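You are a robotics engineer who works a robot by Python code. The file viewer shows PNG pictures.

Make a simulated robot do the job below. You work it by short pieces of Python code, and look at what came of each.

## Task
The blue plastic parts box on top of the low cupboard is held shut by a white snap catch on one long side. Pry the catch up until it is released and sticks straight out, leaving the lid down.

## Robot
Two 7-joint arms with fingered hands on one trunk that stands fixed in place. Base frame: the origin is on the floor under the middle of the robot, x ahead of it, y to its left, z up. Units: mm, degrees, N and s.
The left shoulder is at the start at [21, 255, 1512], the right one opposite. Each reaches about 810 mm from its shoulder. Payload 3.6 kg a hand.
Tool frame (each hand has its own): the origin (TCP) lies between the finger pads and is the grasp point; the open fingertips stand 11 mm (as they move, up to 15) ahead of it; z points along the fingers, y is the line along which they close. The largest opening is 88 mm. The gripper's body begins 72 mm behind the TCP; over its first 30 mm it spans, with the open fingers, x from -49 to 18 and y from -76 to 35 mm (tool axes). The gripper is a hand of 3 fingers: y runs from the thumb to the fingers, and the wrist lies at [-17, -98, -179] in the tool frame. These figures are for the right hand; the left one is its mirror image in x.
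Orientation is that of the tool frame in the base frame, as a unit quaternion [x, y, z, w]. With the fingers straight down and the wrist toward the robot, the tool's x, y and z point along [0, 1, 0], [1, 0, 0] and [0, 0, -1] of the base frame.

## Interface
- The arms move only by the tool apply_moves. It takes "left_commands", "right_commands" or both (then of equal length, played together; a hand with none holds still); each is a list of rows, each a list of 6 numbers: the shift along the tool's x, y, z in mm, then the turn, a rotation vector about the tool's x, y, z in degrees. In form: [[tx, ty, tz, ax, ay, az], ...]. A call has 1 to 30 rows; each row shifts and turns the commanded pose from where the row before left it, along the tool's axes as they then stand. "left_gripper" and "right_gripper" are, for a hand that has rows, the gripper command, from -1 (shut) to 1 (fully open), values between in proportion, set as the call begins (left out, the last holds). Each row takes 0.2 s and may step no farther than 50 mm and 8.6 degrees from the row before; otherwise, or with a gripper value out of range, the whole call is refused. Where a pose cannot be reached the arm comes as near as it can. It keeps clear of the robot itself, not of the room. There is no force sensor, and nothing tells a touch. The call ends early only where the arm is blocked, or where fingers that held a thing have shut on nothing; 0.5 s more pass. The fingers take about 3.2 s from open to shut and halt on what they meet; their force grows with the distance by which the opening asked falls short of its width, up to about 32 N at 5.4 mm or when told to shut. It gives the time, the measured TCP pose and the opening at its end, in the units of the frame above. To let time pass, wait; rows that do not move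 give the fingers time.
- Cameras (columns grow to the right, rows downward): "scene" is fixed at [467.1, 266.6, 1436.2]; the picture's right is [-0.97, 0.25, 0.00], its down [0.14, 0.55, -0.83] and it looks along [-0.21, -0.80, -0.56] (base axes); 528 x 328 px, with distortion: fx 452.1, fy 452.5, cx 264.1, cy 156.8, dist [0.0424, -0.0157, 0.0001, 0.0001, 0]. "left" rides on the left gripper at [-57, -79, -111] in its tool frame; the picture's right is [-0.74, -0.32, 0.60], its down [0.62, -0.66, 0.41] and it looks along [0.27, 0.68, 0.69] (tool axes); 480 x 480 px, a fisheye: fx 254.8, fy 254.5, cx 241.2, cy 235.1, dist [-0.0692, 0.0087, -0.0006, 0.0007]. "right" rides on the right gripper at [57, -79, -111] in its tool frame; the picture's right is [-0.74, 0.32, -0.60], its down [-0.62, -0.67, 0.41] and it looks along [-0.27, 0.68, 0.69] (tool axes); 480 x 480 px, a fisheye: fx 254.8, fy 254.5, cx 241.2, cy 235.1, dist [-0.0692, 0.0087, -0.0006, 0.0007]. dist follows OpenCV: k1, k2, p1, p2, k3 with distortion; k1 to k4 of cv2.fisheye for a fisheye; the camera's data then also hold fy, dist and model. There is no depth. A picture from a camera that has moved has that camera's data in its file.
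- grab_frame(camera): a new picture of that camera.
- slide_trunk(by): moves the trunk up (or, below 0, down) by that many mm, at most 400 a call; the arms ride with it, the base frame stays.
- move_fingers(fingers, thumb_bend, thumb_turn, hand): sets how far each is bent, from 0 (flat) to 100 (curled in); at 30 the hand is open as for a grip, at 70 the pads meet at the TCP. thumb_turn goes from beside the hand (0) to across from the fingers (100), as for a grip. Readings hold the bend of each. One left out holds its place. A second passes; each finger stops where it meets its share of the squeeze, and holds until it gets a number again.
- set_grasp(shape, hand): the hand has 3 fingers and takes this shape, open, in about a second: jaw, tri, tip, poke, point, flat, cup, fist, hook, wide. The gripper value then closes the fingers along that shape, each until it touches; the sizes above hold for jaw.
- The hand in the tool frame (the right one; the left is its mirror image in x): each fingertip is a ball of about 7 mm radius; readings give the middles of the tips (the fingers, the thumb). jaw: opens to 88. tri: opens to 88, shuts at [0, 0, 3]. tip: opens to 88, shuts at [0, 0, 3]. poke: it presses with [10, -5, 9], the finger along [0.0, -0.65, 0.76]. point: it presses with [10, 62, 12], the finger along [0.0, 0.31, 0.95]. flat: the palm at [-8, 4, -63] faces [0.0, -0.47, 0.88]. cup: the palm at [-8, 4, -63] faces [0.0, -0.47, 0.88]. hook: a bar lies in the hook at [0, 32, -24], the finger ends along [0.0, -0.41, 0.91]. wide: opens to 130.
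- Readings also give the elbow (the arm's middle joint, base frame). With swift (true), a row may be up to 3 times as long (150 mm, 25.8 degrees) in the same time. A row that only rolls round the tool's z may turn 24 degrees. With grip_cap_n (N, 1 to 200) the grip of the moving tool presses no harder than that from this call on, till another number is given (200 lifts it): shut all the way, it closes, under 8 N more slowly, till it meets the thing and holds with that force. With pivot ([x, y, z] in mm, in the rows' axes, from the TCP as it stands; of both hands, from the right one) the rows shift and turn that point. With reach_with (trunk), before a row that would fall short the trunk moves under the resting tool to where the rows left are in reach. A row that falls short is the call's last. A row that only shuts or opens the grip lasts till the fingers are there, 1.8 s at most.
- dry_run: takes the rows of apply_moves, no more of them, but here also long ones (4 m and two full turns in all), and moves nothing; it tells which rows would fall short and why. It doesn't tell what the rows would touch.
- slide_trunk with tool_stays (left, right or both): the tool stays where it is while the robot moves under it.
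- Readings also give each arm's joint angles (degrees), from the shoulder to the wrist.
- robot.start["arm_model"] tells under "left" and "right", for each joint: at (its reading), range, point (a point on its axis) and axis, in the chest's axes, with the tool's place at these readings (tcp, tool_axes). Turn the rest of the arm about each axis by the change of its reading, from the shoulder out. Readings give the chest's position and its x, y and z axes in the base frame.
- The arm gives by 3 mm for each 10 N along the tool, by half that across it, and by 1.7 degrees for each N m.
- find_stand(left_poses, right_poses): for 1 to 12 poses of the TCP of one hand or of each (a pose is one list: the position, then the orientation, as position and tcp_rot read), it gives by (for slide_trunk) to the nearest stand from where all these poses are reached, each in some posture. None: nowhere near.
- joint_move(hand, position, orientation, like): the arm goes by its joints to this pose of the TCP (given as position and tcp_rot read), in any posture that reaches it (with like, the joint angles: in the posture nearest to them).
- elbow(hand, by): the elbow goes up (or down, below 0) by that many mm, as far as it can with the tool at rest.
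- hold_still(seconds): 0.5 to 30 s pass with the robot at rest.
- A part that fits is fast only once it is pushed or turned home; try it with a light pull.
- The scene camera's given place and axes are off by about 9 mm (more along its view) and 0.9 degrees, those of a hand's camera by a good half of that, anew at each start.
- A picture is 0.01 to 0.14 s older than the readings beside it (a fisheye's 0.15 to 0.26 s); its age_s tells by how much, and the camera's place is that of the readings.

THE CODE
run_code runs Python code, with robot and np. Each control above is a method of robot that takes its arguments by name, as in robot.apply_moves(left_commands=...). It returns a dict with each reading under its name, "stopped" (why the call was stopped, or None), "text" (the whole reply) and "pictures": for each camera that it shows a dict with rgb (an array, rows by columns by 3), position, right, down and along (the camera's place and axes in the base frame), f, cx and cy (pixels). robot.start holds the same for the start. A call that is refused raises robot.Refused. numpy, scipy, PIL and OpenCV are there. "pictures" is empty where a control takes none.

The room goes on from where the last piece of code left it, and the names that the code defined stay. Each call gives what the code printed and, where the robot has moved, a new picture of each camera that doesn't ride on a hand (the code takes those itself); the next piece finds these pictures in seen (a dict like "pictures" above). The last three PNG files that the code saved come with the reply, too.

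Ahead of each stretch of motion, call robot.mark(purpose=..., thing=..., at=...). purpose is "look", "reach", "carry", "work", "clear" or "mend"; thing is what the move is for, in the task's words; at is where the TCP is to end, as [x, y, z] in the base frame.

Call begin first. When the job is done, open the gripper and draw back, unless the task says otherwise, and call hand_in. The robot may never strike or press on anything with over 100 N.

Request:
begin()

```text
The code runs in /workdir/runs/start0.
clock: 0.0
left_position: [284.9, -35.3, 1044.6]
left_tcp_rot: [0.707, 0.707, 0.0, -0.001]
left_finger_gap: 87.9
left_shape: jaw
left_bend: [30.0, 30.0, 97.0]
left_fingertips: [[-9.8, 50.6, 2.9], [10.7, 50.9, 3.2], [0.2, -51.3, 0.4]]
left_joint angles: [16.2, 6.9, -75.6, 100.8, -18.6, -88.8, 75.4]
left_elbow: [116.2, 265.5, 1212.9]
right_position: [320.4, -444.1, 1061.3]
right_tcp_rot: [0.707, 0.708, 0.0, -0.001]
right_finger_gap: 87.7
right_shape: jaw
right_bend: [30.0, 30.0, 97.0]
right_fingertips: [[9.9, 51.1, 3.3], [-9.8, 50.8, 3.2], [-0.3, -50.9, 0.3]]
right_joint angles: [-30.6, 54.3, 2.6, 109.9, 34.1, -38.7, 23.6]
right_elbow: [-44.1, -508.3, 1341.0]
trunk travel left (down, up): [-653.0, 104.0]
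chest position: [3.0, -1.1, 1510.4]
chest axes: [[1.0, 0.0, -0.0035], [0.0, 1.0, 0.0013], [0.0035, -0.0013, 1.0]]
at 0 s; pictures: scene
```

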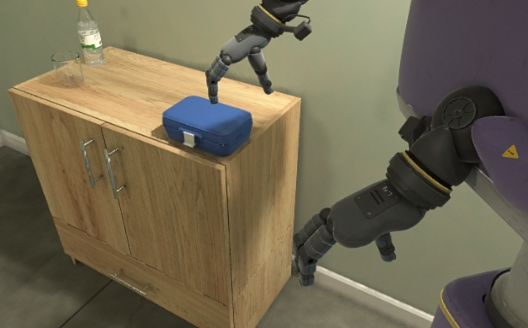

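```python
from PIL import Image
import cv2
print(robot.start.keys())
print(robot.start['arm_model'])
P={}
for c in ['scene','left','right']:
    r=robot.grab_frame(camera=c)
    p=r['pictures'][c]; P[c]=p
    print(c,{k:v for k,v in p.items() if k!='rgb'})
im=Image.fromarray(P['scene']['rgb']); im.crop((140,60,290,180)).resize((1200,960),Image.BICUBIC).save('s.png')
Image.fromarray(P['left']['rgb']).resize((960,960),Image.BICUBIC).save('l.png')
Image.fromarray(P['right']['rgb']).resize((960,960),Image.BICUBIC).save('r.png')
```

```text
dict_keys(['stopped', 'text', 'clock', 'left_position', 'left_tcp_rot', 'left_finger_gap', 'left_shape', 'left_bend', 'left_fingertips', 'left_joint angles', 'left_elbow', 'right_position', 'right_tcp_rot', 'right_finger_gap', 'right_shape', 'right_bend', 'right_fingertips', 'right_joint angles', 'right_elbow', 'trunk travel left (down, up)', 'chest position', 'chest axes', 'pictures', 'arm_model'])
{'left': {'at': [16.17, 6.93, -75.63, 100.76, -18.59, -88.77, 75.36], 'range': [[-66.0, 170.0], [-23.0, 147.0], [-147.0, 147.0], [2.0, 144.0], [-164.0, 164.0], [-115.0, 115.0], [-172.0, 172.0]], 'point': [[18.3, 188.6, 0.6], [18.3, 256.6, 0.5], [44.2, 267.8, -88.8], [112.7, 265.8, -298.2], [141.9, 174.9, -313.1], [183.9, -14.5, -286.2], [217.2, -14.6, -330.0]], 'axis': [[0.0, -1.0, 0.0013], [0.9601, 0.0004, 0.2796], [-0.2775, -0.1194, 0.9533], [-0.9217, -0.2468, -0.2993], [-0.2144, 0.9671, -0.1372], [-0.7706, -0.2537, -0.5846], [-0.6046, 0.0011, 0.7965]], 'slides': [False, False, False, False, False, False, False], 'tcp': [282.4, -31.5, -464.8], 'tool_axes': [[-0.0001, 1.0, -0.0015], [1.0, 0.0001, 0.0035], [0.0035, -0.0015, -1.0]]}, 'right': {'at': [-30.58, 54.26, 2.64, 109.9, 34.06, -38.69, 23.59], 'range': [[-66.0, 170.0], [-23.0, 147.0], [-147.0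, 147.0], [2.0, 144.0], [-164.0, 164.0], [-115.0, 115.0], [-172.0, 172.0]], 'point': [[18.3, -184.6, 1.0], [18.3, -252.6, 1.1], [-9.5, -328.7, -45.9], [-48.6, -506.9, -169.4], [37.5, -506.3, -213.3], [219.2, -457.3, -267.3], [252.5, -457.3, -311.1]], 'axis': [[0.0, -1.0, 0.0013], [-0.8615, 0.0007, 0.5078], [-0.2966, -0.8124, -0.5021], [0.3721, -0.5825, 0.7226], [0.928, 0.2506, -0.2758], [0.3197, -0.9156, 0.2437], [0.6046, -0.0009, -0.7965]], 'slides': [False, False, False, False, False, False, False], 'tcp': [317.7, -440.8, -445.9], 'tool_axes': [[-0.001, 1.0, -0.0019], [1.0, 0.001, 0.0035], [0.0035, -0.0019, -1.0]]}}
scene {'position': array([ 467.1,  266.6, 1436.2]), 'right': array([-0.9684,  0.2495,  0.    ]), 'down': array([ 0.1407,  0.5459, -0.8259]), 'along': array([-0.2061, -0.7998, -0.5638]), 'f': 452.1, 'cx': 264.1, 'cy': 156.8, 'fy': 452.5, 'dist': array([ 0.0424, -0.0157,  0.0001,  0.0001,  0.    ]), 'model': 'radial', 'age_s': 0.096}
left {'position': array([ 205.4,  -91.1, 1153.4]), 'right': array([-0.3194, -0.7335, -0.5999]), 'down': array([-0.6648,  0.6246, -0.4098]), 'along': array([ 0.6754,  0.2679, -0.6871]), 'f': 254.8, 'cx': 241.2, 'cy': 235.1, 'fy': 254.5, 'dist': array([-0.0692,  0.0087, -0.0006,  0.0007]), 'model': 'fisheye', 'age_s': 0.195}
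right {'position': array([ 242. , -385.3, 1175.2]), 'right': array([ 0.3205, -0.735 ,  0.5976]), 'down': array([-0.6651, -0.6238, -0.4105]), 'along': array([ 0.6745, -0.2658, -0.6887]), 'f': 254.8, 'cx': 241.2, 'cy': 235.1, 'fy': 254.5, 'dist': array([-0.0692,  0.0087, -0.0006,  0.0007]), 'model': 'fisheye', 'age_s': 0.219}
at 0 s; pictures: s.png, l.png, r.png
```

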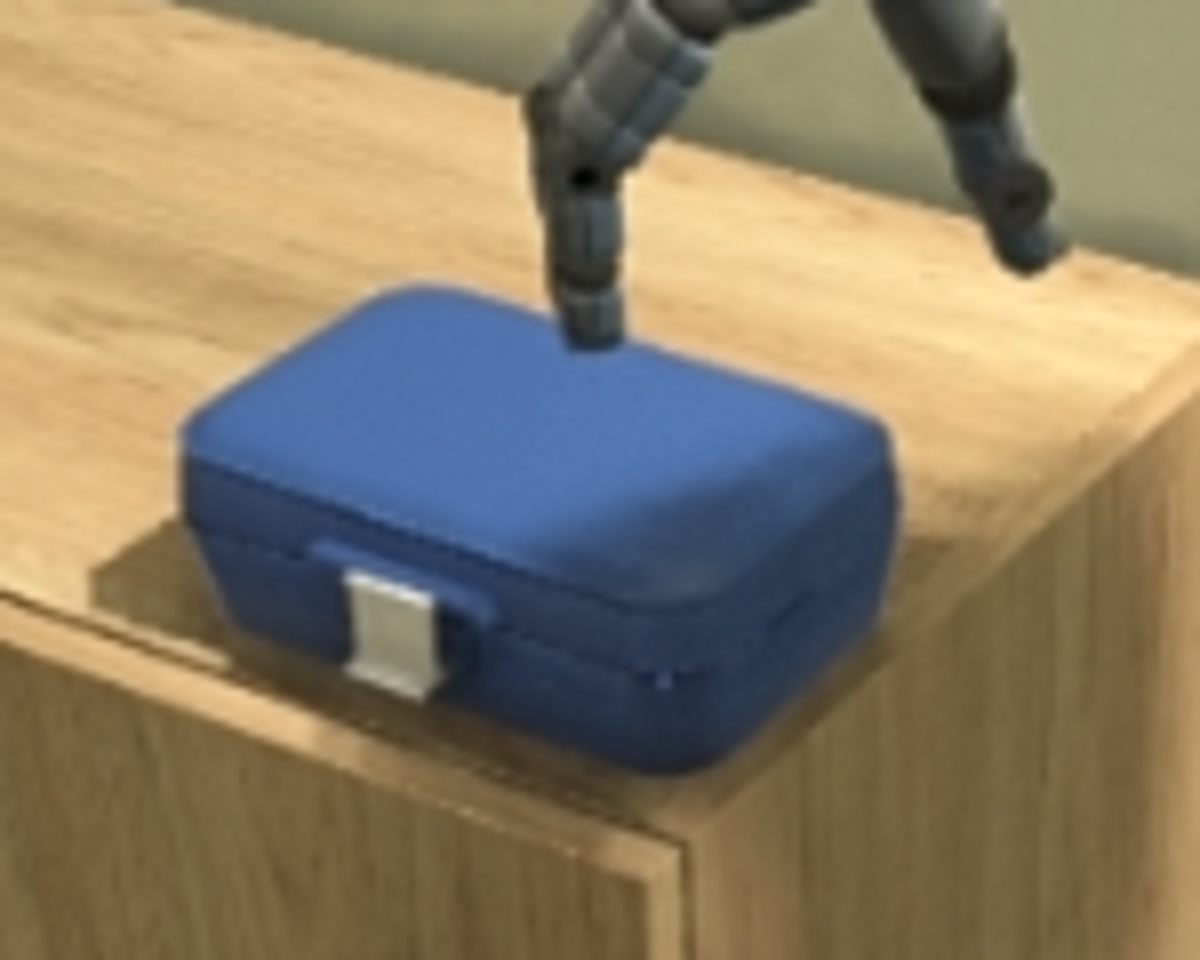

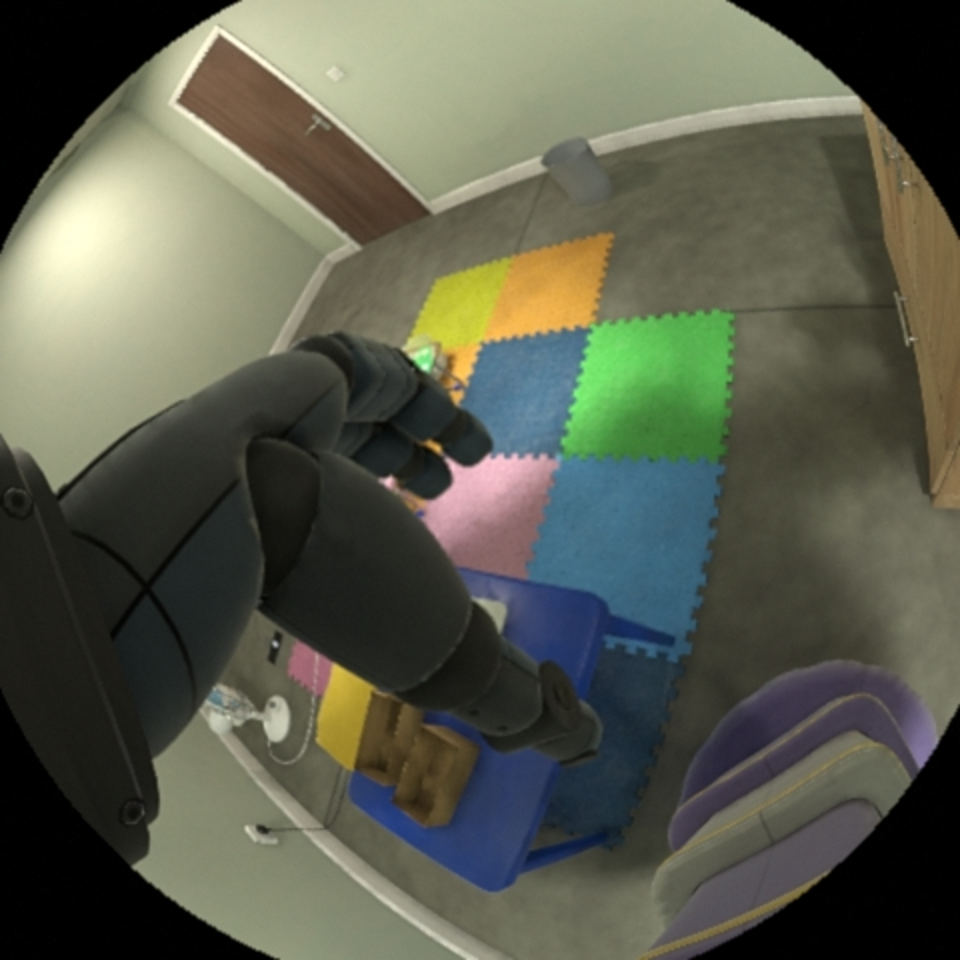

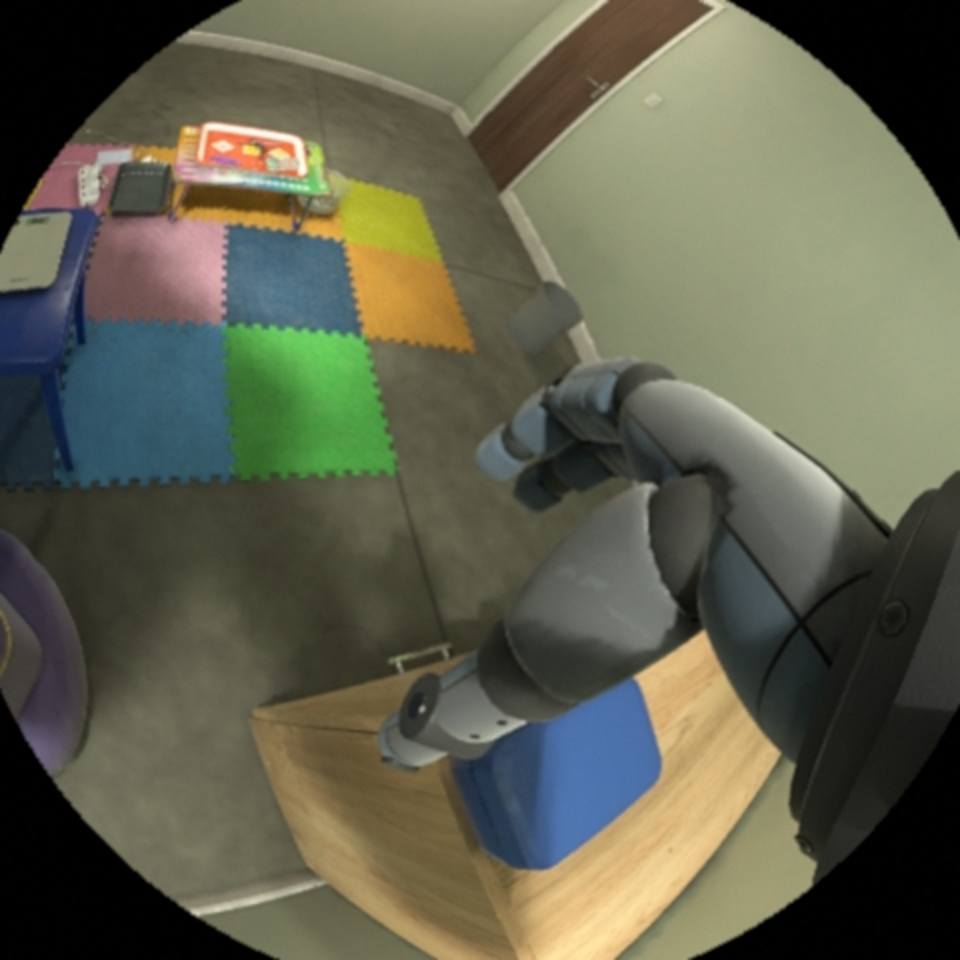

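```python
from scipy.spatial.transform import Rotation as Rot
from PIL import ImageDraw
np.set_printoptions(precision=2,suppress=True,linewidth=150)
def Kof(p): return np.array([[p['f'],0,p['cx']],[0,p['fy'],p['cy']],[0,0,1.]])
def Rof(p): return np.array([p['right'],p['down'],p['along']])
def ray(p,u,v):
    pt=np.array([[[u,v]]],float)
    if p['model']=='fisheye':
        xd=(u-p['cx'])/p['f']; yd=(v-p['cy'])/p['fy']; td=np.hypot(xd,yd); k=p['dist']; t=td
        for i in range(30):
            t-= (t*(1+k[0]*t**2+k[1]*t**4+k[2]*t**6+k[3]*t**8)-td)/(1+3*k[0]*t**2+5*k[1]*t**4+7*k[2]*t**6+9*k[3]*t**8)
        d=np.array([np.sin(t)*xd/td,np.sin(t)*yd/td,np.cos(t)])
    else:
        x=cv2.undistortPoints(pt,Kof(p),np.array(p['dist']))[0,0]; d=np.array([x[0],x[1],1]); d/=np.linalg.norm(d)
    return np.array(p['position'],float), Rof(p).T@d
def proj(p,X):
    X=np.atleast_2d(np.array(X,float)); c=(X-p['position'])@Rof(p).T; k=p['dist']
    if p['model']=='fisheye':
        r=np.hypot(c[:,0],c[:,1]); t=np.arctan2(r,c[:,2]); td=t*(1+k[0]*t**2+k[1]*t**4+k[2]*t**6+k[3]*t**8)
        return np.c_[p['cx']+p['f']*td*c[:,0]/r,p['cy']+p['fy']*td*c[:,1]/r]
    return cv2.projectPoints(c,np.zeros(3),np.zeros(3),Kof(p),np.array(k))[0][:,0]
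def tri(*obs):
    A=np.zeros((3,3));b=np.zeros(3);rs=[]
    for p,u,v in obs:
        o,d=ray(p,u,v);M=np.eye(3)-np.outer(d,d);A+=M;b+=M@o;rs.append((o,M))
    X=np.linalg.solve(A,b); return X,[round(float(np.linalg.norm(M@(X-o))),1) for o,M in rs]
def onz(p,u,v,z):
    o,d=ray(p,u,v); return o+d*(z-o[2])/d[2]
def crop(p,box,s,name,pts=None,lines=None,grid=10):
    im=Image.fromarray(p['rgb']).crop(box).resize(((box[2]-box[0])*s,(box[3]-box[1])*s),Image.BICUBIC)
    d=ImageDraw.Draw(im)
    f=lambda u,v:((u+.5-box[0])*s,(v+.5-box[1])*s)
    if grid:
        for u in range((box[0]//grid+1)*grid,box[2],grid):
            x=f(u,0)[0]; d.line([x,0,x,8],fill='red'); d.text((x+2,8),str(u),fill='red')
            for v in range((box[1]//grid+1)*grid,box[3],grid):
                y=f(0,v)[1]; d.ellipse([x-1,y-1,x+1,y+1],fill='red')
        for v in range((box[1]//grid+1)*grid,box[3],grid):
            y=f(0,v)[1]; d.line([0,y,8,y],fill='red'); d.text((10,y-5),str(v),fill='red')
    if pts is not None:
        for u,v in proj(p,pts):
            x,y=f(u,v); d.ellipse([x-3,y-3,x+3,y+3],outline='lime')
    if lines is not None:
        for L in lines:
            q=[f(u,v) for u,v in proj(p,L)]; d.line(q,fill='lime')
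    im.save(name)
S=robot.start
def pose(r,h): return np.array(r[h+'_position'],float),Rot.from_quat(r[h+'_tcp_rot']).as_matrix()
def tips(r,h):
    t,R=pose(r,h); return t+np.array(r[h+'_fingertips'])@R.T
crop(P['scene'],(150,60,310,180),8,'s.png',pts=tips(S,'right'))
crop(P['right'],(110,300,400,480),4,'r.png',pts=tips(S,'right'))
crop(P['scene'],(0,0,528,328),2,'s2.png',pts=np.r_[tips(S,'right'),tips(S,'left')],grid=50)
```

```text
at 0 s; pictures: s.png, r.png, s2.png
```

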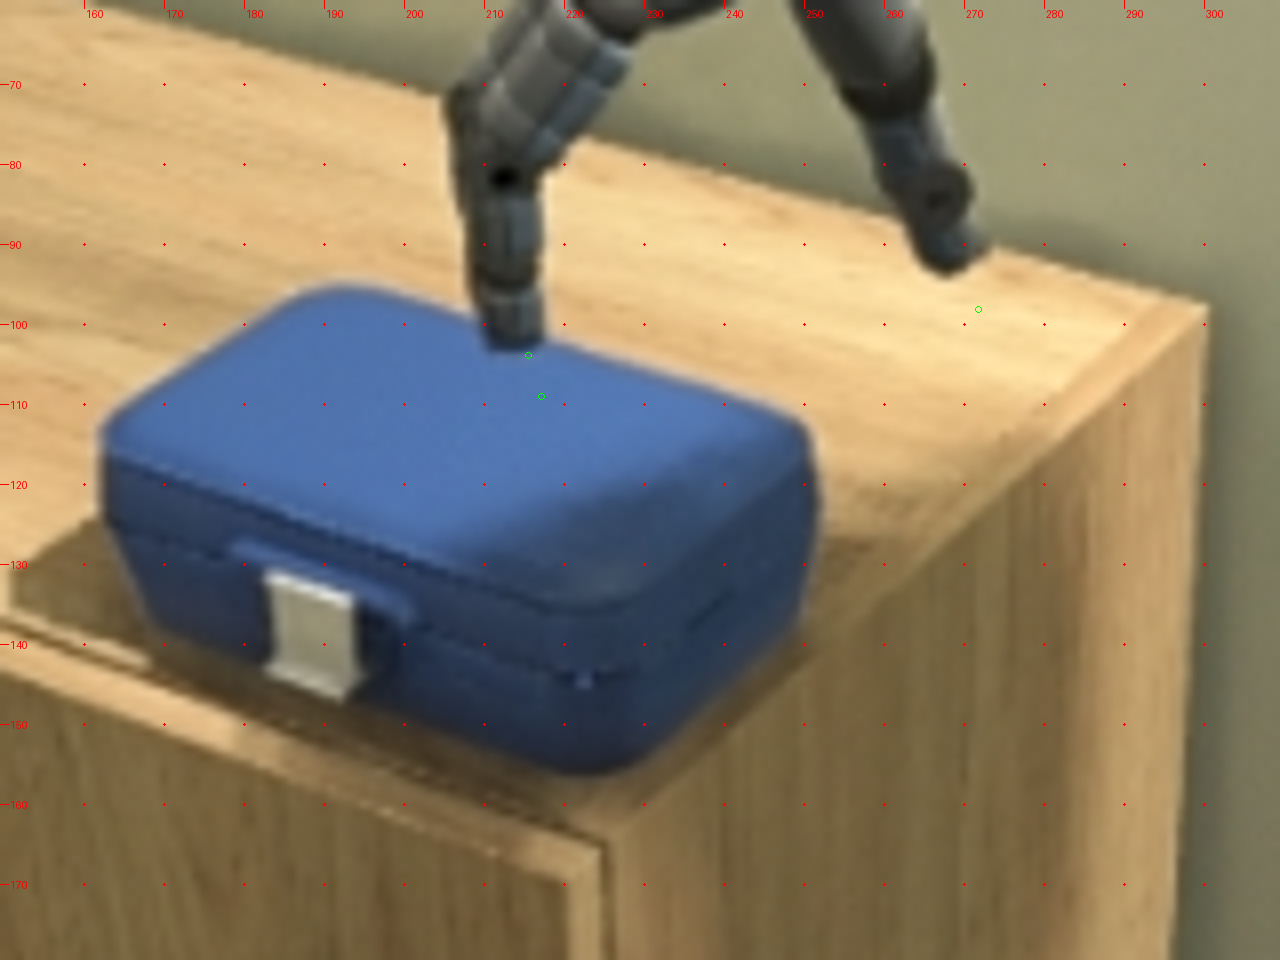

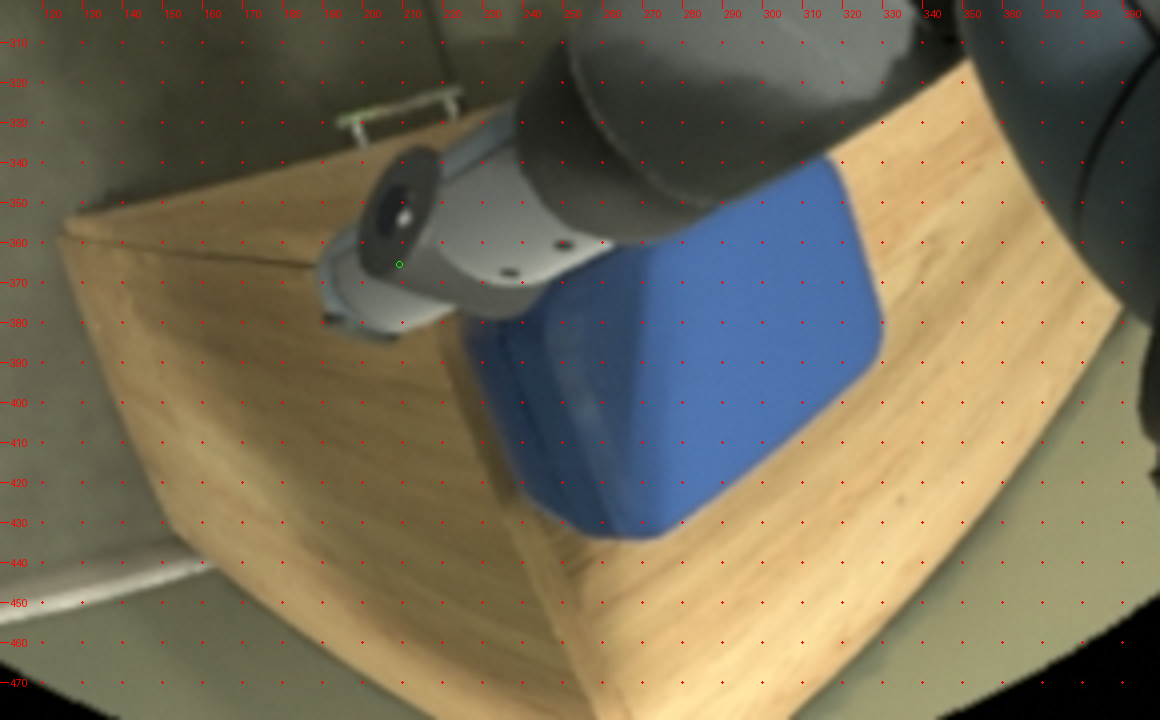

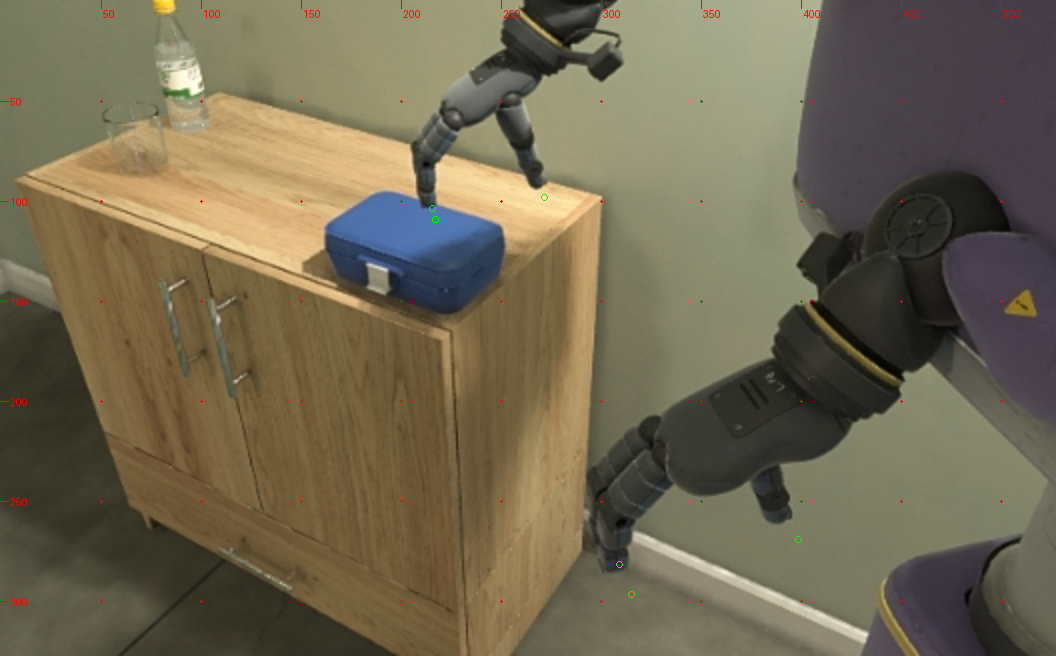

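```python
crop(P['scene'],(280,200,420,310),8,'s.png',pts=tips(S,'left'))
crop(P['left'],(400,30,480,280),4,'l.png')
crop(P['scene'],(0,70,260,328),4,'s2.png')
print(tips(S,'left'),tips(S,'right'))
```

```text
[[ 335.5   -45.1  1041.61]
 [ 335.8   -24.6  1041.34]
 [ 233.6   -35.1  1044.27]] [[ 371.48 -434.12 1057.94]
 [ 371.21 -453.82 1058.01]
 [ 269.5  -444.47 1061.07]]
at 0 s; pictures: s.png, l.png, s2.png
```

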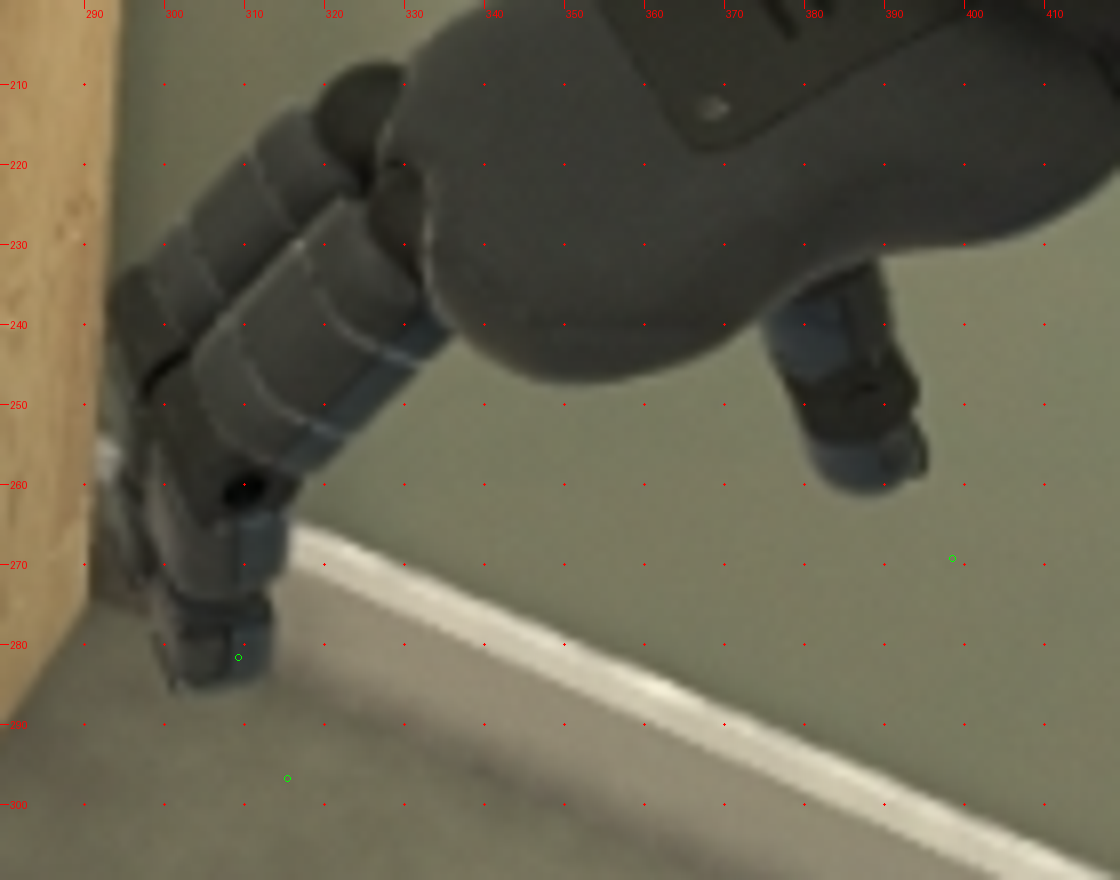

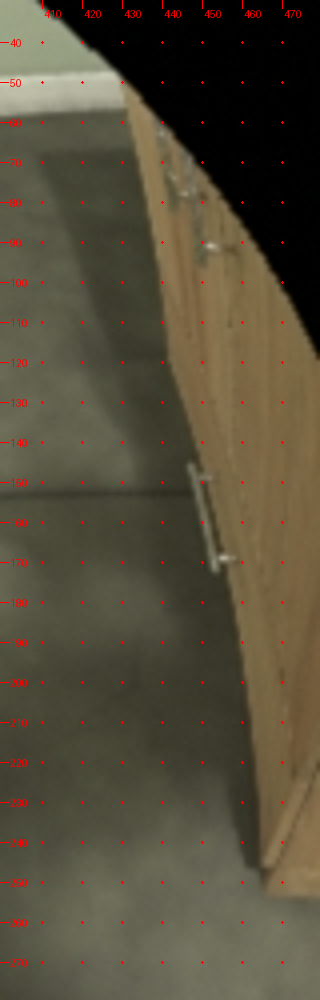

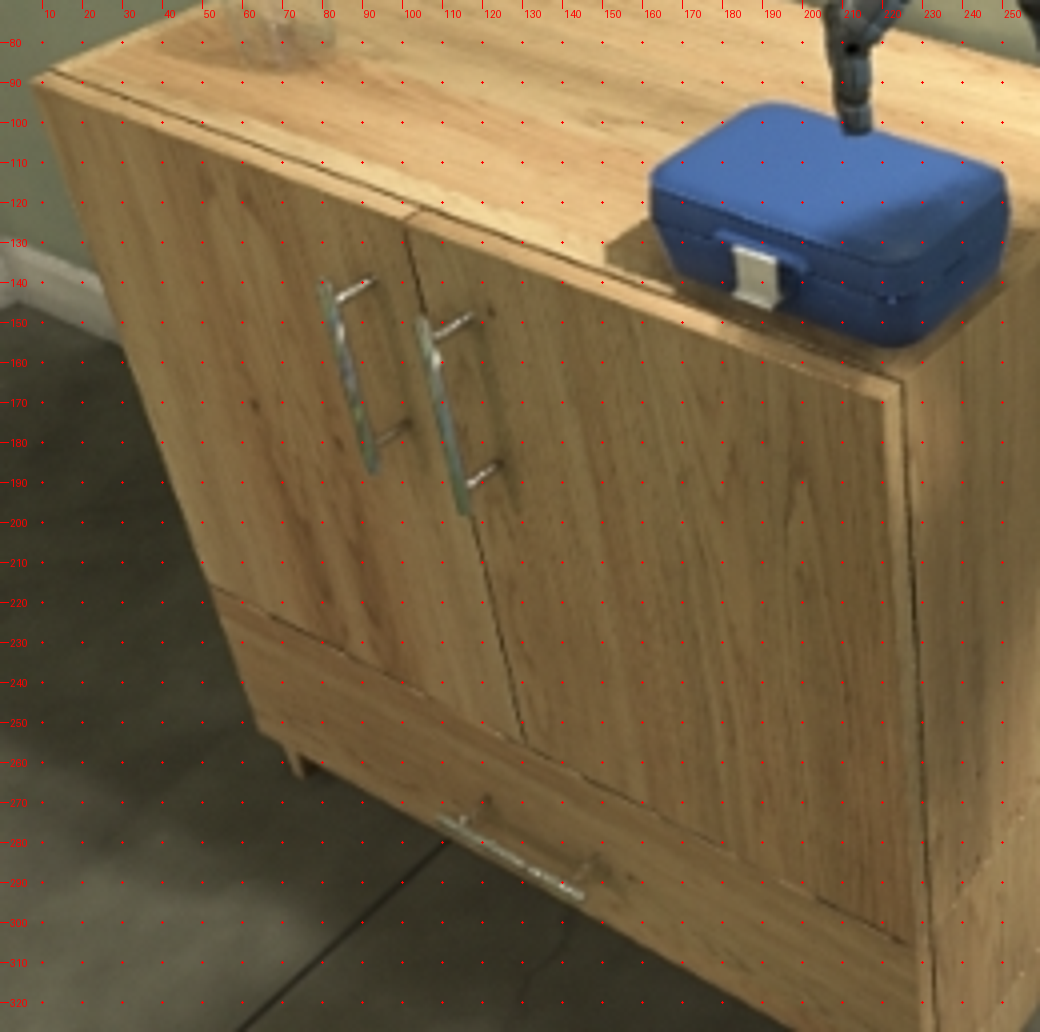

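```python
from scipy.optimize import least_squares
def adj(p,x):
    q=dict(p); R=Rof(p); R2=Rot.from_rotvec(np.radians(x[3:6])).as_matrix()@R
    q['position']=p['position']+R.T@x[:3]; q['right'],q['down'],q['along']=R2; return q
TL,TR=tips(S,'left'),tips(S,'right')
tipobs=[(TL[1],(307,279.5)),(TL[2],(387.5,254.5)),(TR[0],(213.5,99.7)),(TR[2],(267.8,89.5))]
def lined(p,uv,A,d):
    o,r=ray(p,*uv); n=np.cross(A-o,d); n/=np.linalg.norm(n); return float(n@r)*p['f']
def cup(x):
    cx,cy,h,yaw,W,D=x
    a=np.radians(yaw); ex=np.array([np.cos(a),np.sin(a),0]); ey=np.array([-np.sin(a),np.cos(a),0])
    return np.array([cx,cy,h]),ex,ey,W,D
ez=np.array([0,0,1.])
def res(x):
    s=adj(P['scene'],x[:6]); rr=adj(P['right'],x[6:12]); ll=adj(P['left'],x[12:18])
    C,ex,ey,W,D=cup(x[18:24]); zb=x[24]
    e=[]
    e+=list(x[:3]/np.array([6,6,9]))+list(x[3:6]/.7)+list(x[6:9]/3.5)+list(x[9:12]/.4)+list(x[12:15]/3.5)+list(x[15:18]/.4)
    for X,uv in tipobs: e+=list((proj(s,X)[0]-uv)/1.0)
    e+=list(proj(s,C)[0]-(225.5,164.3))
    e+=list(proj(s,C-ey*D)[0]-(300.7,97.7))
    e+=list(proj(s,C+ex*W)[0]-(12,86.3))
    e+=list(proj(s,C+ex*W-ey*D)[0]-(109,46.3))
    e+=[lined(s,(233.3,327),C,ez),lined(s,(295.8,179),C-ey*D,ez),lined(s,(291,270),C-ey*D,ez),lined(s,(104,121.3),C,ex),lined(s,(150,136.7),C,ex)]
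    e+=list((proj(s,np.r_[(C-ey*D)[:2],zb])[0]-(290.7,274))/1.5)
    e+=[lined(rr,(220,387),C,ey),lined(rr,(259,478),C,ey),lined(rr,(389.5,377),C-ey*D,ex),lined(rr,(308,478),C-ey*D,ex),lined(rr,(187,366.5),C,ez),lined(rr,(218,478),C-ey*D,ez)]
    e+=list((proj(rr,np.r_[C[:2],zb])[0]-(124,358.5))/1.5)
    e+=list((proj(rr,np.r_[(C-ey*D)[:2],zb])[0]-(152.5,431))/1.5)
    e+=list((proj(ll,np.r_[C[:2],zb])[0]-(465.5,252))/2.5)
    return np.array(e)
x0=np.r_[np.zeros(18),340,-430,850,0,800,350,80]
sol=least_squares(res,x0); print(sol.x,sol.cost); print(res(sol.x))
cov=np.linalg.inv(sol.jac.T@sol.jac); print(np.sqrt(np.diag(cov)))
X0=sol.x.copy()
sc=adj(P['scene'],X0[:6]); rc=adj(P['right'],X0[6:12])
```

```text
[   5.18    7.38  -13.73    0.72   -0.21    0.23    0.22   -0.37    0.23    0.02   -0.12    0.06    0.23   -0.04   -0.31   -0.     -0.11    0.01
  332.73 -589.9   798.58  -44.97  798.03  399.6     2.02] 5.334331708525762
[ 0.86  1.23 -1.53  1.03 -0.29  0.32  0.06 -0.11  0.07  0.05 -0.3   0.14  0.07 -0.01 -0.09 -0.   -0.28  0.03 -0.1   0.52  0.39 -0.28  0.08  0.03
 -0.3  -0.13 -0.02  0.28 -0.24  0.13 -0.22  0.4   0.2  -0.46 -0.68  0.04  0.38 -0.93  0.29 -0.23  0.41  0.03 -0.22 -0.33  0.45  0.08 -0.29 -0.17
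 -0.46  0.51  0.66  0.46 -0.02]
[ 2.19  2.91  3.36  0.23  0.18  0.19  2.8   3.34  3.07  0.27  0.24  0.3   3.48  3.41  3.46  0.38  0.35  0.36  2.64  7.08  6.12  0.33  9.11  5.79
 17.69]
at 0 s; pictures: none, as the robot has not moved
```

```python
C,ex,ey,W,D=cup(X0[18:24])
def mask_blue(p,box):
    a=p['rgb'].astype(float); m=(a[...,2]-a[...,0])/(a.sum(-1)+1)
    return m
def contour(p,seed,th=0.0):
    m=mask_blue(p,None); s=4
    M=cv2.resize(m,None,fx=s,fy=s,interpolation=cv2.INTER_CUBIC)>th
    n,lab=cv2.connectedComponents(M.astype(np.uint8)); L=lab[int(seed[1]*s),int(seed[0]*s)]
    cs,_=cv2.findContours((lab==L).astype(np.uint8),cv2.RETR_EXTERNAL,cv2.CHAIN_APPROX_NONE)
    return (cs[0][:,0]+.5)/s-.5
def rrect(L,Wd,r,z,n=8):
    pts=[]
    for k,(sx,sy) in enumerate([(1,1),(-1,1),(-1,-1),(1,-1)]):
        for a in np.linspace(0,np.pi/2,n)+k*np.pi/2:
            pts.append([sx*(L/2-r)+r*np.cos(a),sy*(Wd/2-r)+r*np.sin(a),z])
    return np.array(pts+[pts[0]])
def boxrings(b,z0):
    cx,cy,yaw,L,Wd,H,hs,r,tb,tt=b
    R=Rot.from_euler('z',yaw,degrees=True).as_matrix()
    rings=[rrect(L-2*tb,Wd-2*tb,r-tb*.5,0),rrect(L,Wd,r,hs),rrect(L-2*tt,Wd-2*tt,r-tt*.5,H)]
    return [q@R.T+[cx,cy,z0] for q in rings]
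so=[(162,114),(162.2,125),(165,132),(168.5,138.5),(178,143),(205,153),(215,155.8),(222,156.3),(229,155),(240,146),(249,137),(251,129),(252,122),(250.5,113),(247,111),(235,107.4),(222,103.3),(205,98),(197,95.5),(191,95),(186,96.5),(175,103.7),(165,110.3)]
ro=[(225.5,386),(232,403),(241,423),(250,430),(258,433.8),(272,434),(290,423),(310,407),(327,391),(330.5,382),(326,363),(319,341),(316,338)]
seam=[(166,125),(175,128.5),(205,138.7),(215,142.3),(222,143.8),(228,143),(238,136)]
def rb(b):
    rings=boxrings(b,C[2]); A=np.vstack(rings); e=[]
    for p,obs in ((sc,so),(rc,ro)):
        h=cv2.convexHull(proj(p,A).astype(np.float32))
        e+=[cv2.pointPolygonTest(h,uv,True) for uv in obs]
    h=proj(sc,rings[1]).astype(np.float32)
    e+=[cv2.pointPolygonTest(h,uv,True) for uv in seam]
    e+=[(b[8]-4)/4,(b[9]-2)/2]
    return np.array(e)
c0=C+ex*110-ey*80
sb=least_squares(rb,[c0[0],c0[1],-45,200,140,80,55,20,4,2],diff_step=1e-3); print(sb.x,sb.cost)
B=sb.x.copy(); print('rel', (np.r_[B[:2],C[2]]-C)@ex,(np.r_[B[:2],C[2]]-C)@ey)
crop(sc,(150,60,310,180),8,'s.png',lines=boxrings(B,C[2]))
crop(rc,(110,300,400,480),4,'r.png',lines=boxrings(B,C[2]))
crop(sc,(170,120,210,155),28,'s2.png',grid=2)
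```

```text
[ 353.81 -725.06  -44.62  210.19  139.26   67.45   45.26   26.73    6.45    3.34] 5.298891765297529
rel 110.44157767987491 -80.72691071274761
at 0 s; pictures: s.png, r.png, s2.png
```

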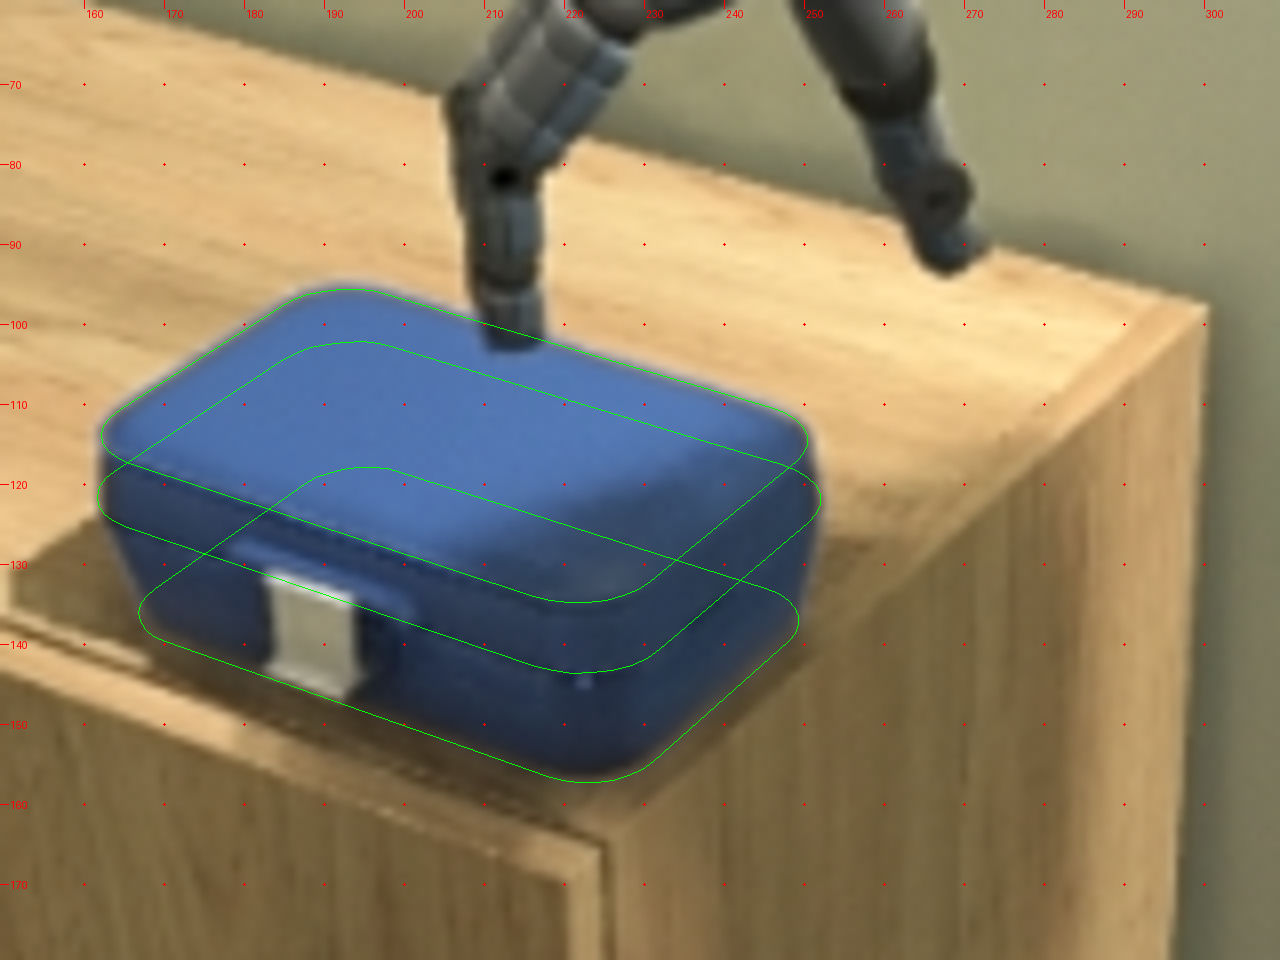

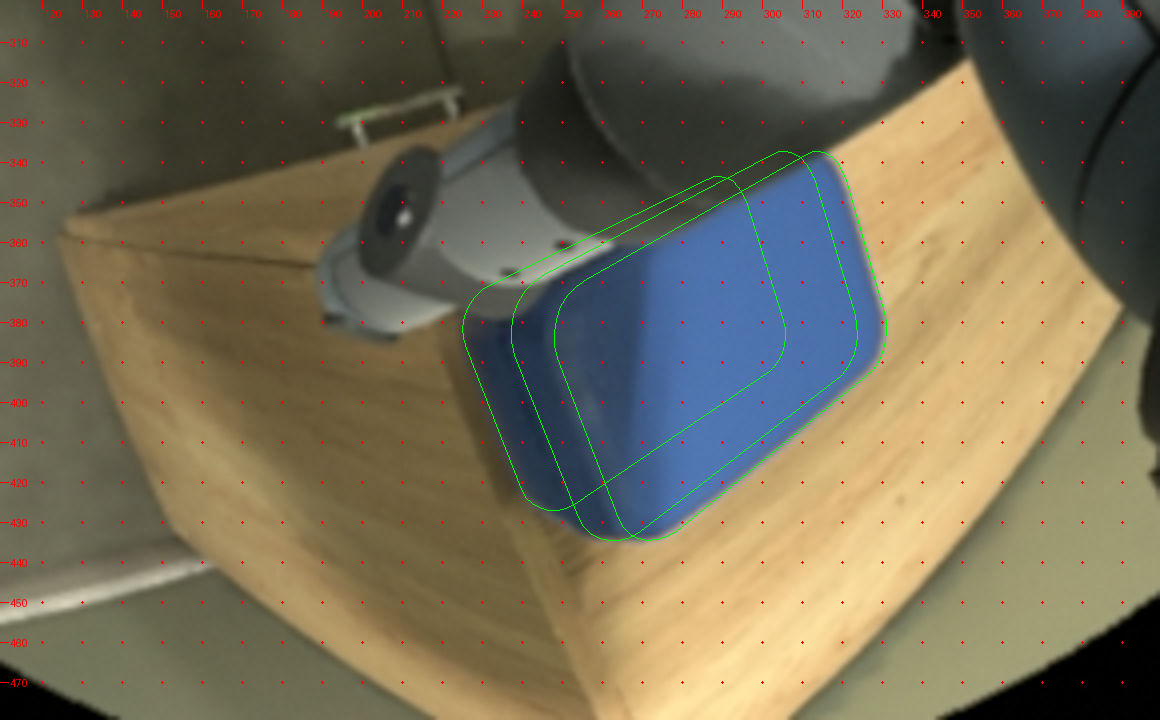

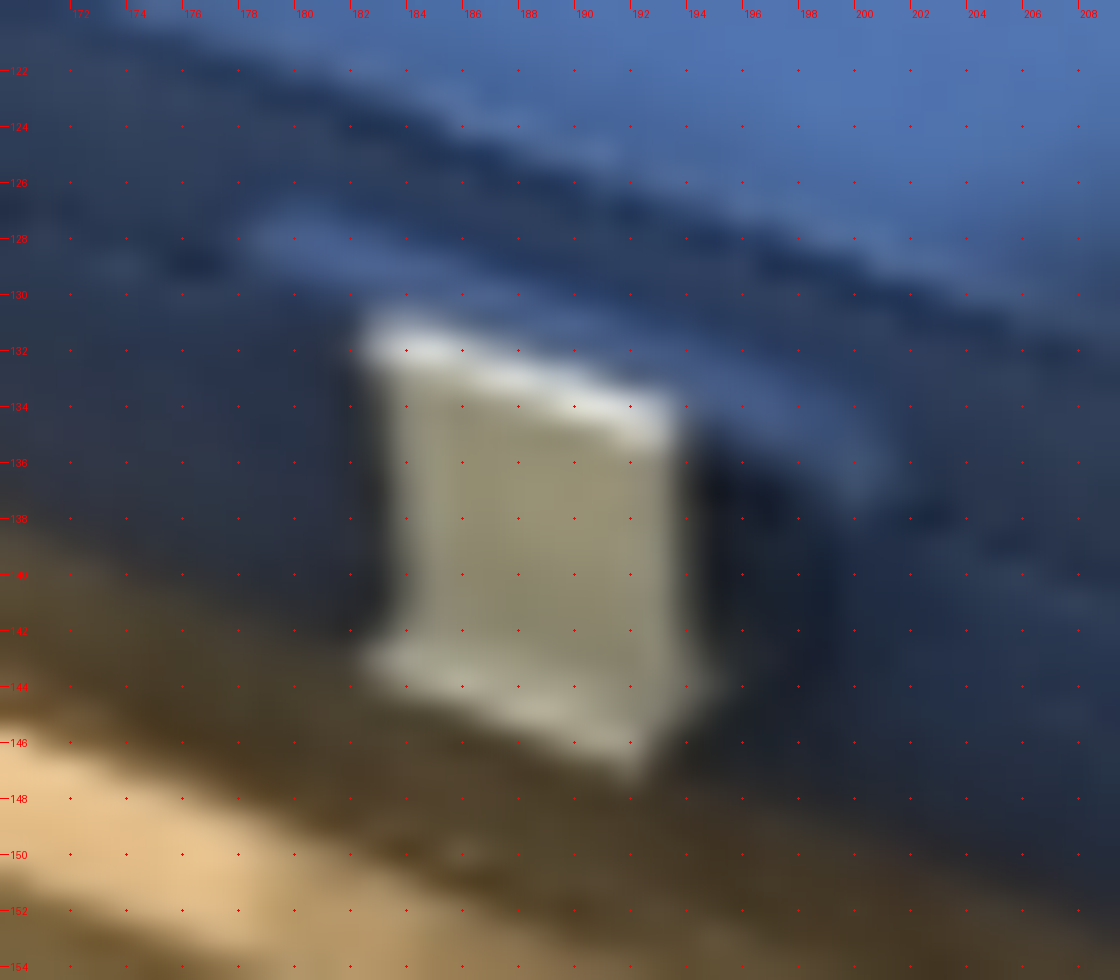

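```python
O=np.r_[B[:2],C[2]]; RB=Rot.from_euler('z',B[2],degrees=True).as_matrix()
def tob(X): return (np.array(X)-O)@RB
def frb(x): return O+np.array(x,float)@RB.T
def onplane(p,u,v,ax,val):
    o,d=ray(p,u,v); o=tob(o); d=d@RB; return o+d*(val-o[ax])/d[ax]
for nm,uv in dict(top=(188,133),topback=(188.5,132),knee=(188.8,143.2),lip=(187.3,145.3),ledgeback=(190.7,130.3),ledgefront=(189.2,132.7)).items():
    print(nm,onplane(sc,*uv,0,0))
for uv in [(182.5,131.7),(193.6,134.6),(182.5,143.3),(192.2,147.2),(195,143.8)]:
    print(uv,[onplane(sc,*uv,1,y) for y in (75,80,85,90)])
print(frb([0,85,20]))
print('door front',onplane(sc,220.5,169.5,2,0),onplane(sc,150,142.5,2,0))
for uv in [(69,82),(94,62)]: print(onplane(sc,*uv,2,0))
```

```text
top [ 0.   77.38 51.95]
topback [ 0.   75.17 53.63]
knee [ 0.   78.5  22.86]
lip [ 0.   84.83 20.25]
ledgeback [ 0.   66.45 53.86]
ledgefront [ 0.   72.89 50.4 ]
(182.5, 131.7) [array([19.25, 75.  , 48.29]), array([14.76, 80.  , 52.39]), array([10.28, 85.  , 56.49]), array([ 5.79, 90.  , 60.58])]
(193.6, 134.6) [array([-15.08,  75.  ,  50.91]), array([-19.33,  80.  ,  54.99]), array([-23.58,  85.  ,  59.07]), array([-27.83,  90.  ,  63.15])]
(182.5, 143.3) [array([23.7 , 75.  , 12.64]), array([19.18, 80.  , 16.99]), array([14.66, 85.  , 21.33]), array([10.14, 90.  , 25.68])]
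(192.2, 147.2) [array([-6.55, 75.  , 11.18]), array([-10.86,  80.  ,  15.53]), array([-15.17,  85.  ,  19.89]), array([-19.48,  90.  ,  24.24])]
(195, 143.8) [array([-16.6 ,  75.  ,  24.68]), array([-20.84,  80.  ,  28.94]), array([-25.08,  85.  ,  33.2 ]), array([-29.32,  90.  ,  37.46])]
[ 413.52 -664.56  818.58]
door front [-110.98  103.78    0.  ] [110.58  99.79   0.  ]
[566.63 -36.24   0.  ]
[ 619.65 -188.18    0.  ]
at 0 s; pictures: none, as the robot has not moved
```

```python
AM=S['arm_model']['right']
def fk(q):
    T=np.eye(4); pts=[]
    for i in range(7):
        a=np.array(AM['axis'][i]); a/=np.linalg.norm(a); p=np.array(AM['point'][i])
        pts.append((T@np.r_[p,1])[:3])
        R=Rot.from_rotvec(a*np.radians(q[i]-AM['at'][i])).as_matrix(); M=np.eye(4); M[:3,:3]=R; M[:3,3]=p-R@p; T=T@M
    return (T@np.r_[AM['tcp'],1])[:3], T[:3,:3]@np.array(AM['tool_axes']).T, np.array(pts)
lo,hi=np.array(AM['range']).T
def ik(t,R,q0,chest,CA=np.eye(3)):
    tt=CA@(t-chest); RR=CA@R
    def f(q):
        p,Q,_=fk(q); return np.r_[p-tt,5*np.degrees(Rot.from_matrix(Q.T@RR).as_rotvec()),0.02*(q-q0)]
    s=least_squares(f,np.clip(q0,lo+1,hi-1),bounds=(lo,hi)); return s.x,np.linalg.norm(s.fun[:6])
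ft=np.array([0,.31,.95]); ft/=np.linalg.norm(ft); nt=np.array([0,ft[2],-ft[1]]); TIP=np.array([10,60,5.3])
def orient(yaw,tilt,roll=0):
    # yaw: off the wall normal toward the robot; palm up
    a,b=np.radians([yaw,tilt]); f=RB@np.array([np.sin(a)*np.cos(b),-np.cos(a)*np.cos(b),-np.sin(b)])
    n=-ez-f*(f@-ez); n/=np.linalg.norm(n); n=Rot.from_rotvec(f*np.radians(roll)).apply(n)
    return np.array([np.cross(n,f),n,f]).T@np.array([[1,0,0],nt,ft])
t0,R0=pose(S,'right'); ch0=np.array(S['chest position'])
for yaw,tilt,roll in [(30,10,0),(45,10,0),(60,10,0),(60,12,-15)]:
    R=orient(yaw,tilt,roll); ps=[]
    for tp in ([0,74,9],[0,102,45],[-60,135,20]):
        t=frb(tp)-R@TIP; ps.append(list(t)+list(Rot.from_matrix(R).as_quat()))
    r=robot.find_stand(right_poses=ps); print(yaw,tilt,roll,r['text'],np.degrees(Rot.from_matrix(R0.T@R).magnitude()))
    for dz in (-300,):
        q=np.array(AM['at']); rv=Rot.from_matrix(R0.T@R).as_rotvec(); ta=t0+[0,0,dz]; tb=np.array(ps[0][:3])
        for s in np.linspace(0,1,11):
            q,e=ik(ta+(tb-ta)*s,R0@Rot.from_rotvec(rv*s).as_matrix(),q,ch0+[0,0,dz])
            if round(s*10)%2==0: print('   ',q,round(e,1),tob(fk(q)[2][3]+ch0+[0,0,dz]))
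crop(P['right'],(170,170,330,400),5,'r.png',pts=TR)
```

```text
30 10 0 by: -400.0 117.44875287132581
    [-30.28  54.55   2.14 108.97  34.85 -38.09  23.12] 0.0 [-435.17 -125.56  243.01]
    [ -9.57  63.12 -11.11 102.24  45.49 -58.53   6.75] 0.0 [-370.99  -91.62  264.52]
    [ 13.31  59.07 -24.22  90.45  42.96 -79.5  -13.51] 0.0 [-337.43  -38.45  253.4 ]
    [ 30.27  52.98 -36.66  75.71  32.96 -91.4  -32.75] 0.0 [-313.09   17.66  250.89]
    [ 41.8   46.87 -48.88  59.21  21.22 -93.83 -50.49] 0.0 [-299.12   67.9   255.16]
    [ 48.98  40.36 -60.4   40.61  10.03 -88.3  -65.54] 0.0 [-295.91  113.18  257.41]
45 10 0 by: -400.0 124.92276761144603
    [-30.28  54.55   2.14 108.97  34.85 -38.09  23.12] 0.0 [-435.17 -125.56  243.01]
    [-11.06  63.63 -11.12 103.79  42.86 -56.93   6.58] 0.0 [-372.53  -94.94  266.86]
    [  9.82  60.73 -24.02  94.89  39.77 -76.11 -14.45] 0.0 [-341.93  -49.77  257.38]
    [ 24.5   56.27 -35.79  84.52  29.92 -87.21 -34.17] 0.0 [-321.23   -6.37  252.6 ]
    [ 33.57  52.99 -46.98  74.33  18.33 -90.11 -51.95] 0.0 [-309.08   24.88  253.68]
    [ 38.47  51.48 -57.36  65.17   6.81 -86.86 -67.02] 0.0 [-303.46   40.95  255.96]
60 10 0 by: -300.0 133.14026354604368
    [-30.28  54.55   2.14 108.97  34.85 -38.09  23.12] 0.0 [-435.17 -125.56  243.01]
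    [-12.97  64.19 -10.88 105.32  40.03 -54.91   6.62] 0.0 [-374.53  -98.92  269.67]
    [  5.65  62.7  -23.43  99.1   36.32 -71.79 -15.03] 0.0 [-346.79  -62.36  263.3 ]
    [ 18.05  59.89 -34.4   92.23  26.51 -81.4  -35.37] 0.0 [-329.77  -31.1   258.42]
    [ 24.99  58.77 -44.4   85.86  14.79 -83.31 -53.57] 0.0 [-320.2   -14.06  259.73]
    [ 28.24  59.84 -53.35  79.97   2.61 -78.97 -69.01] 0.0 [-315.76  -12.18  265.67]
60 12 -15 by: -300.0 143.60848043716194
    [-30.28  54.55   2.14 108.97  34.85 -38.09  23.12] 0.0 [-435.17 -125.56  243.01]
    [ -9.67  64.17 -12.81 103.21  44.47 -56.07   1.32] 0.0 [-369.23  -93.03  268.77]
    [ 11.2   61.   -26.26  94.7   40.98 -74.88 -23.64] 0.0 [-339.48  -47.7   258.96]
    [ 24.61  57.18 -38.32  86.12  30.78 -84.91 -46.22] 0.0 [-320.76   -9.24  255.31]
    [ 31.86  55.6  -49.51  79.19  19.   -86.52 -66.41] 0.0 [-310.93   10.99  258.08]
    [ 35.03  56.88 -59.55  74.13   7.06 -81.57 -83.82] 0.0 [-306.74   11.39  265.  ]
at 0 s; pictures: scene, r.png
```

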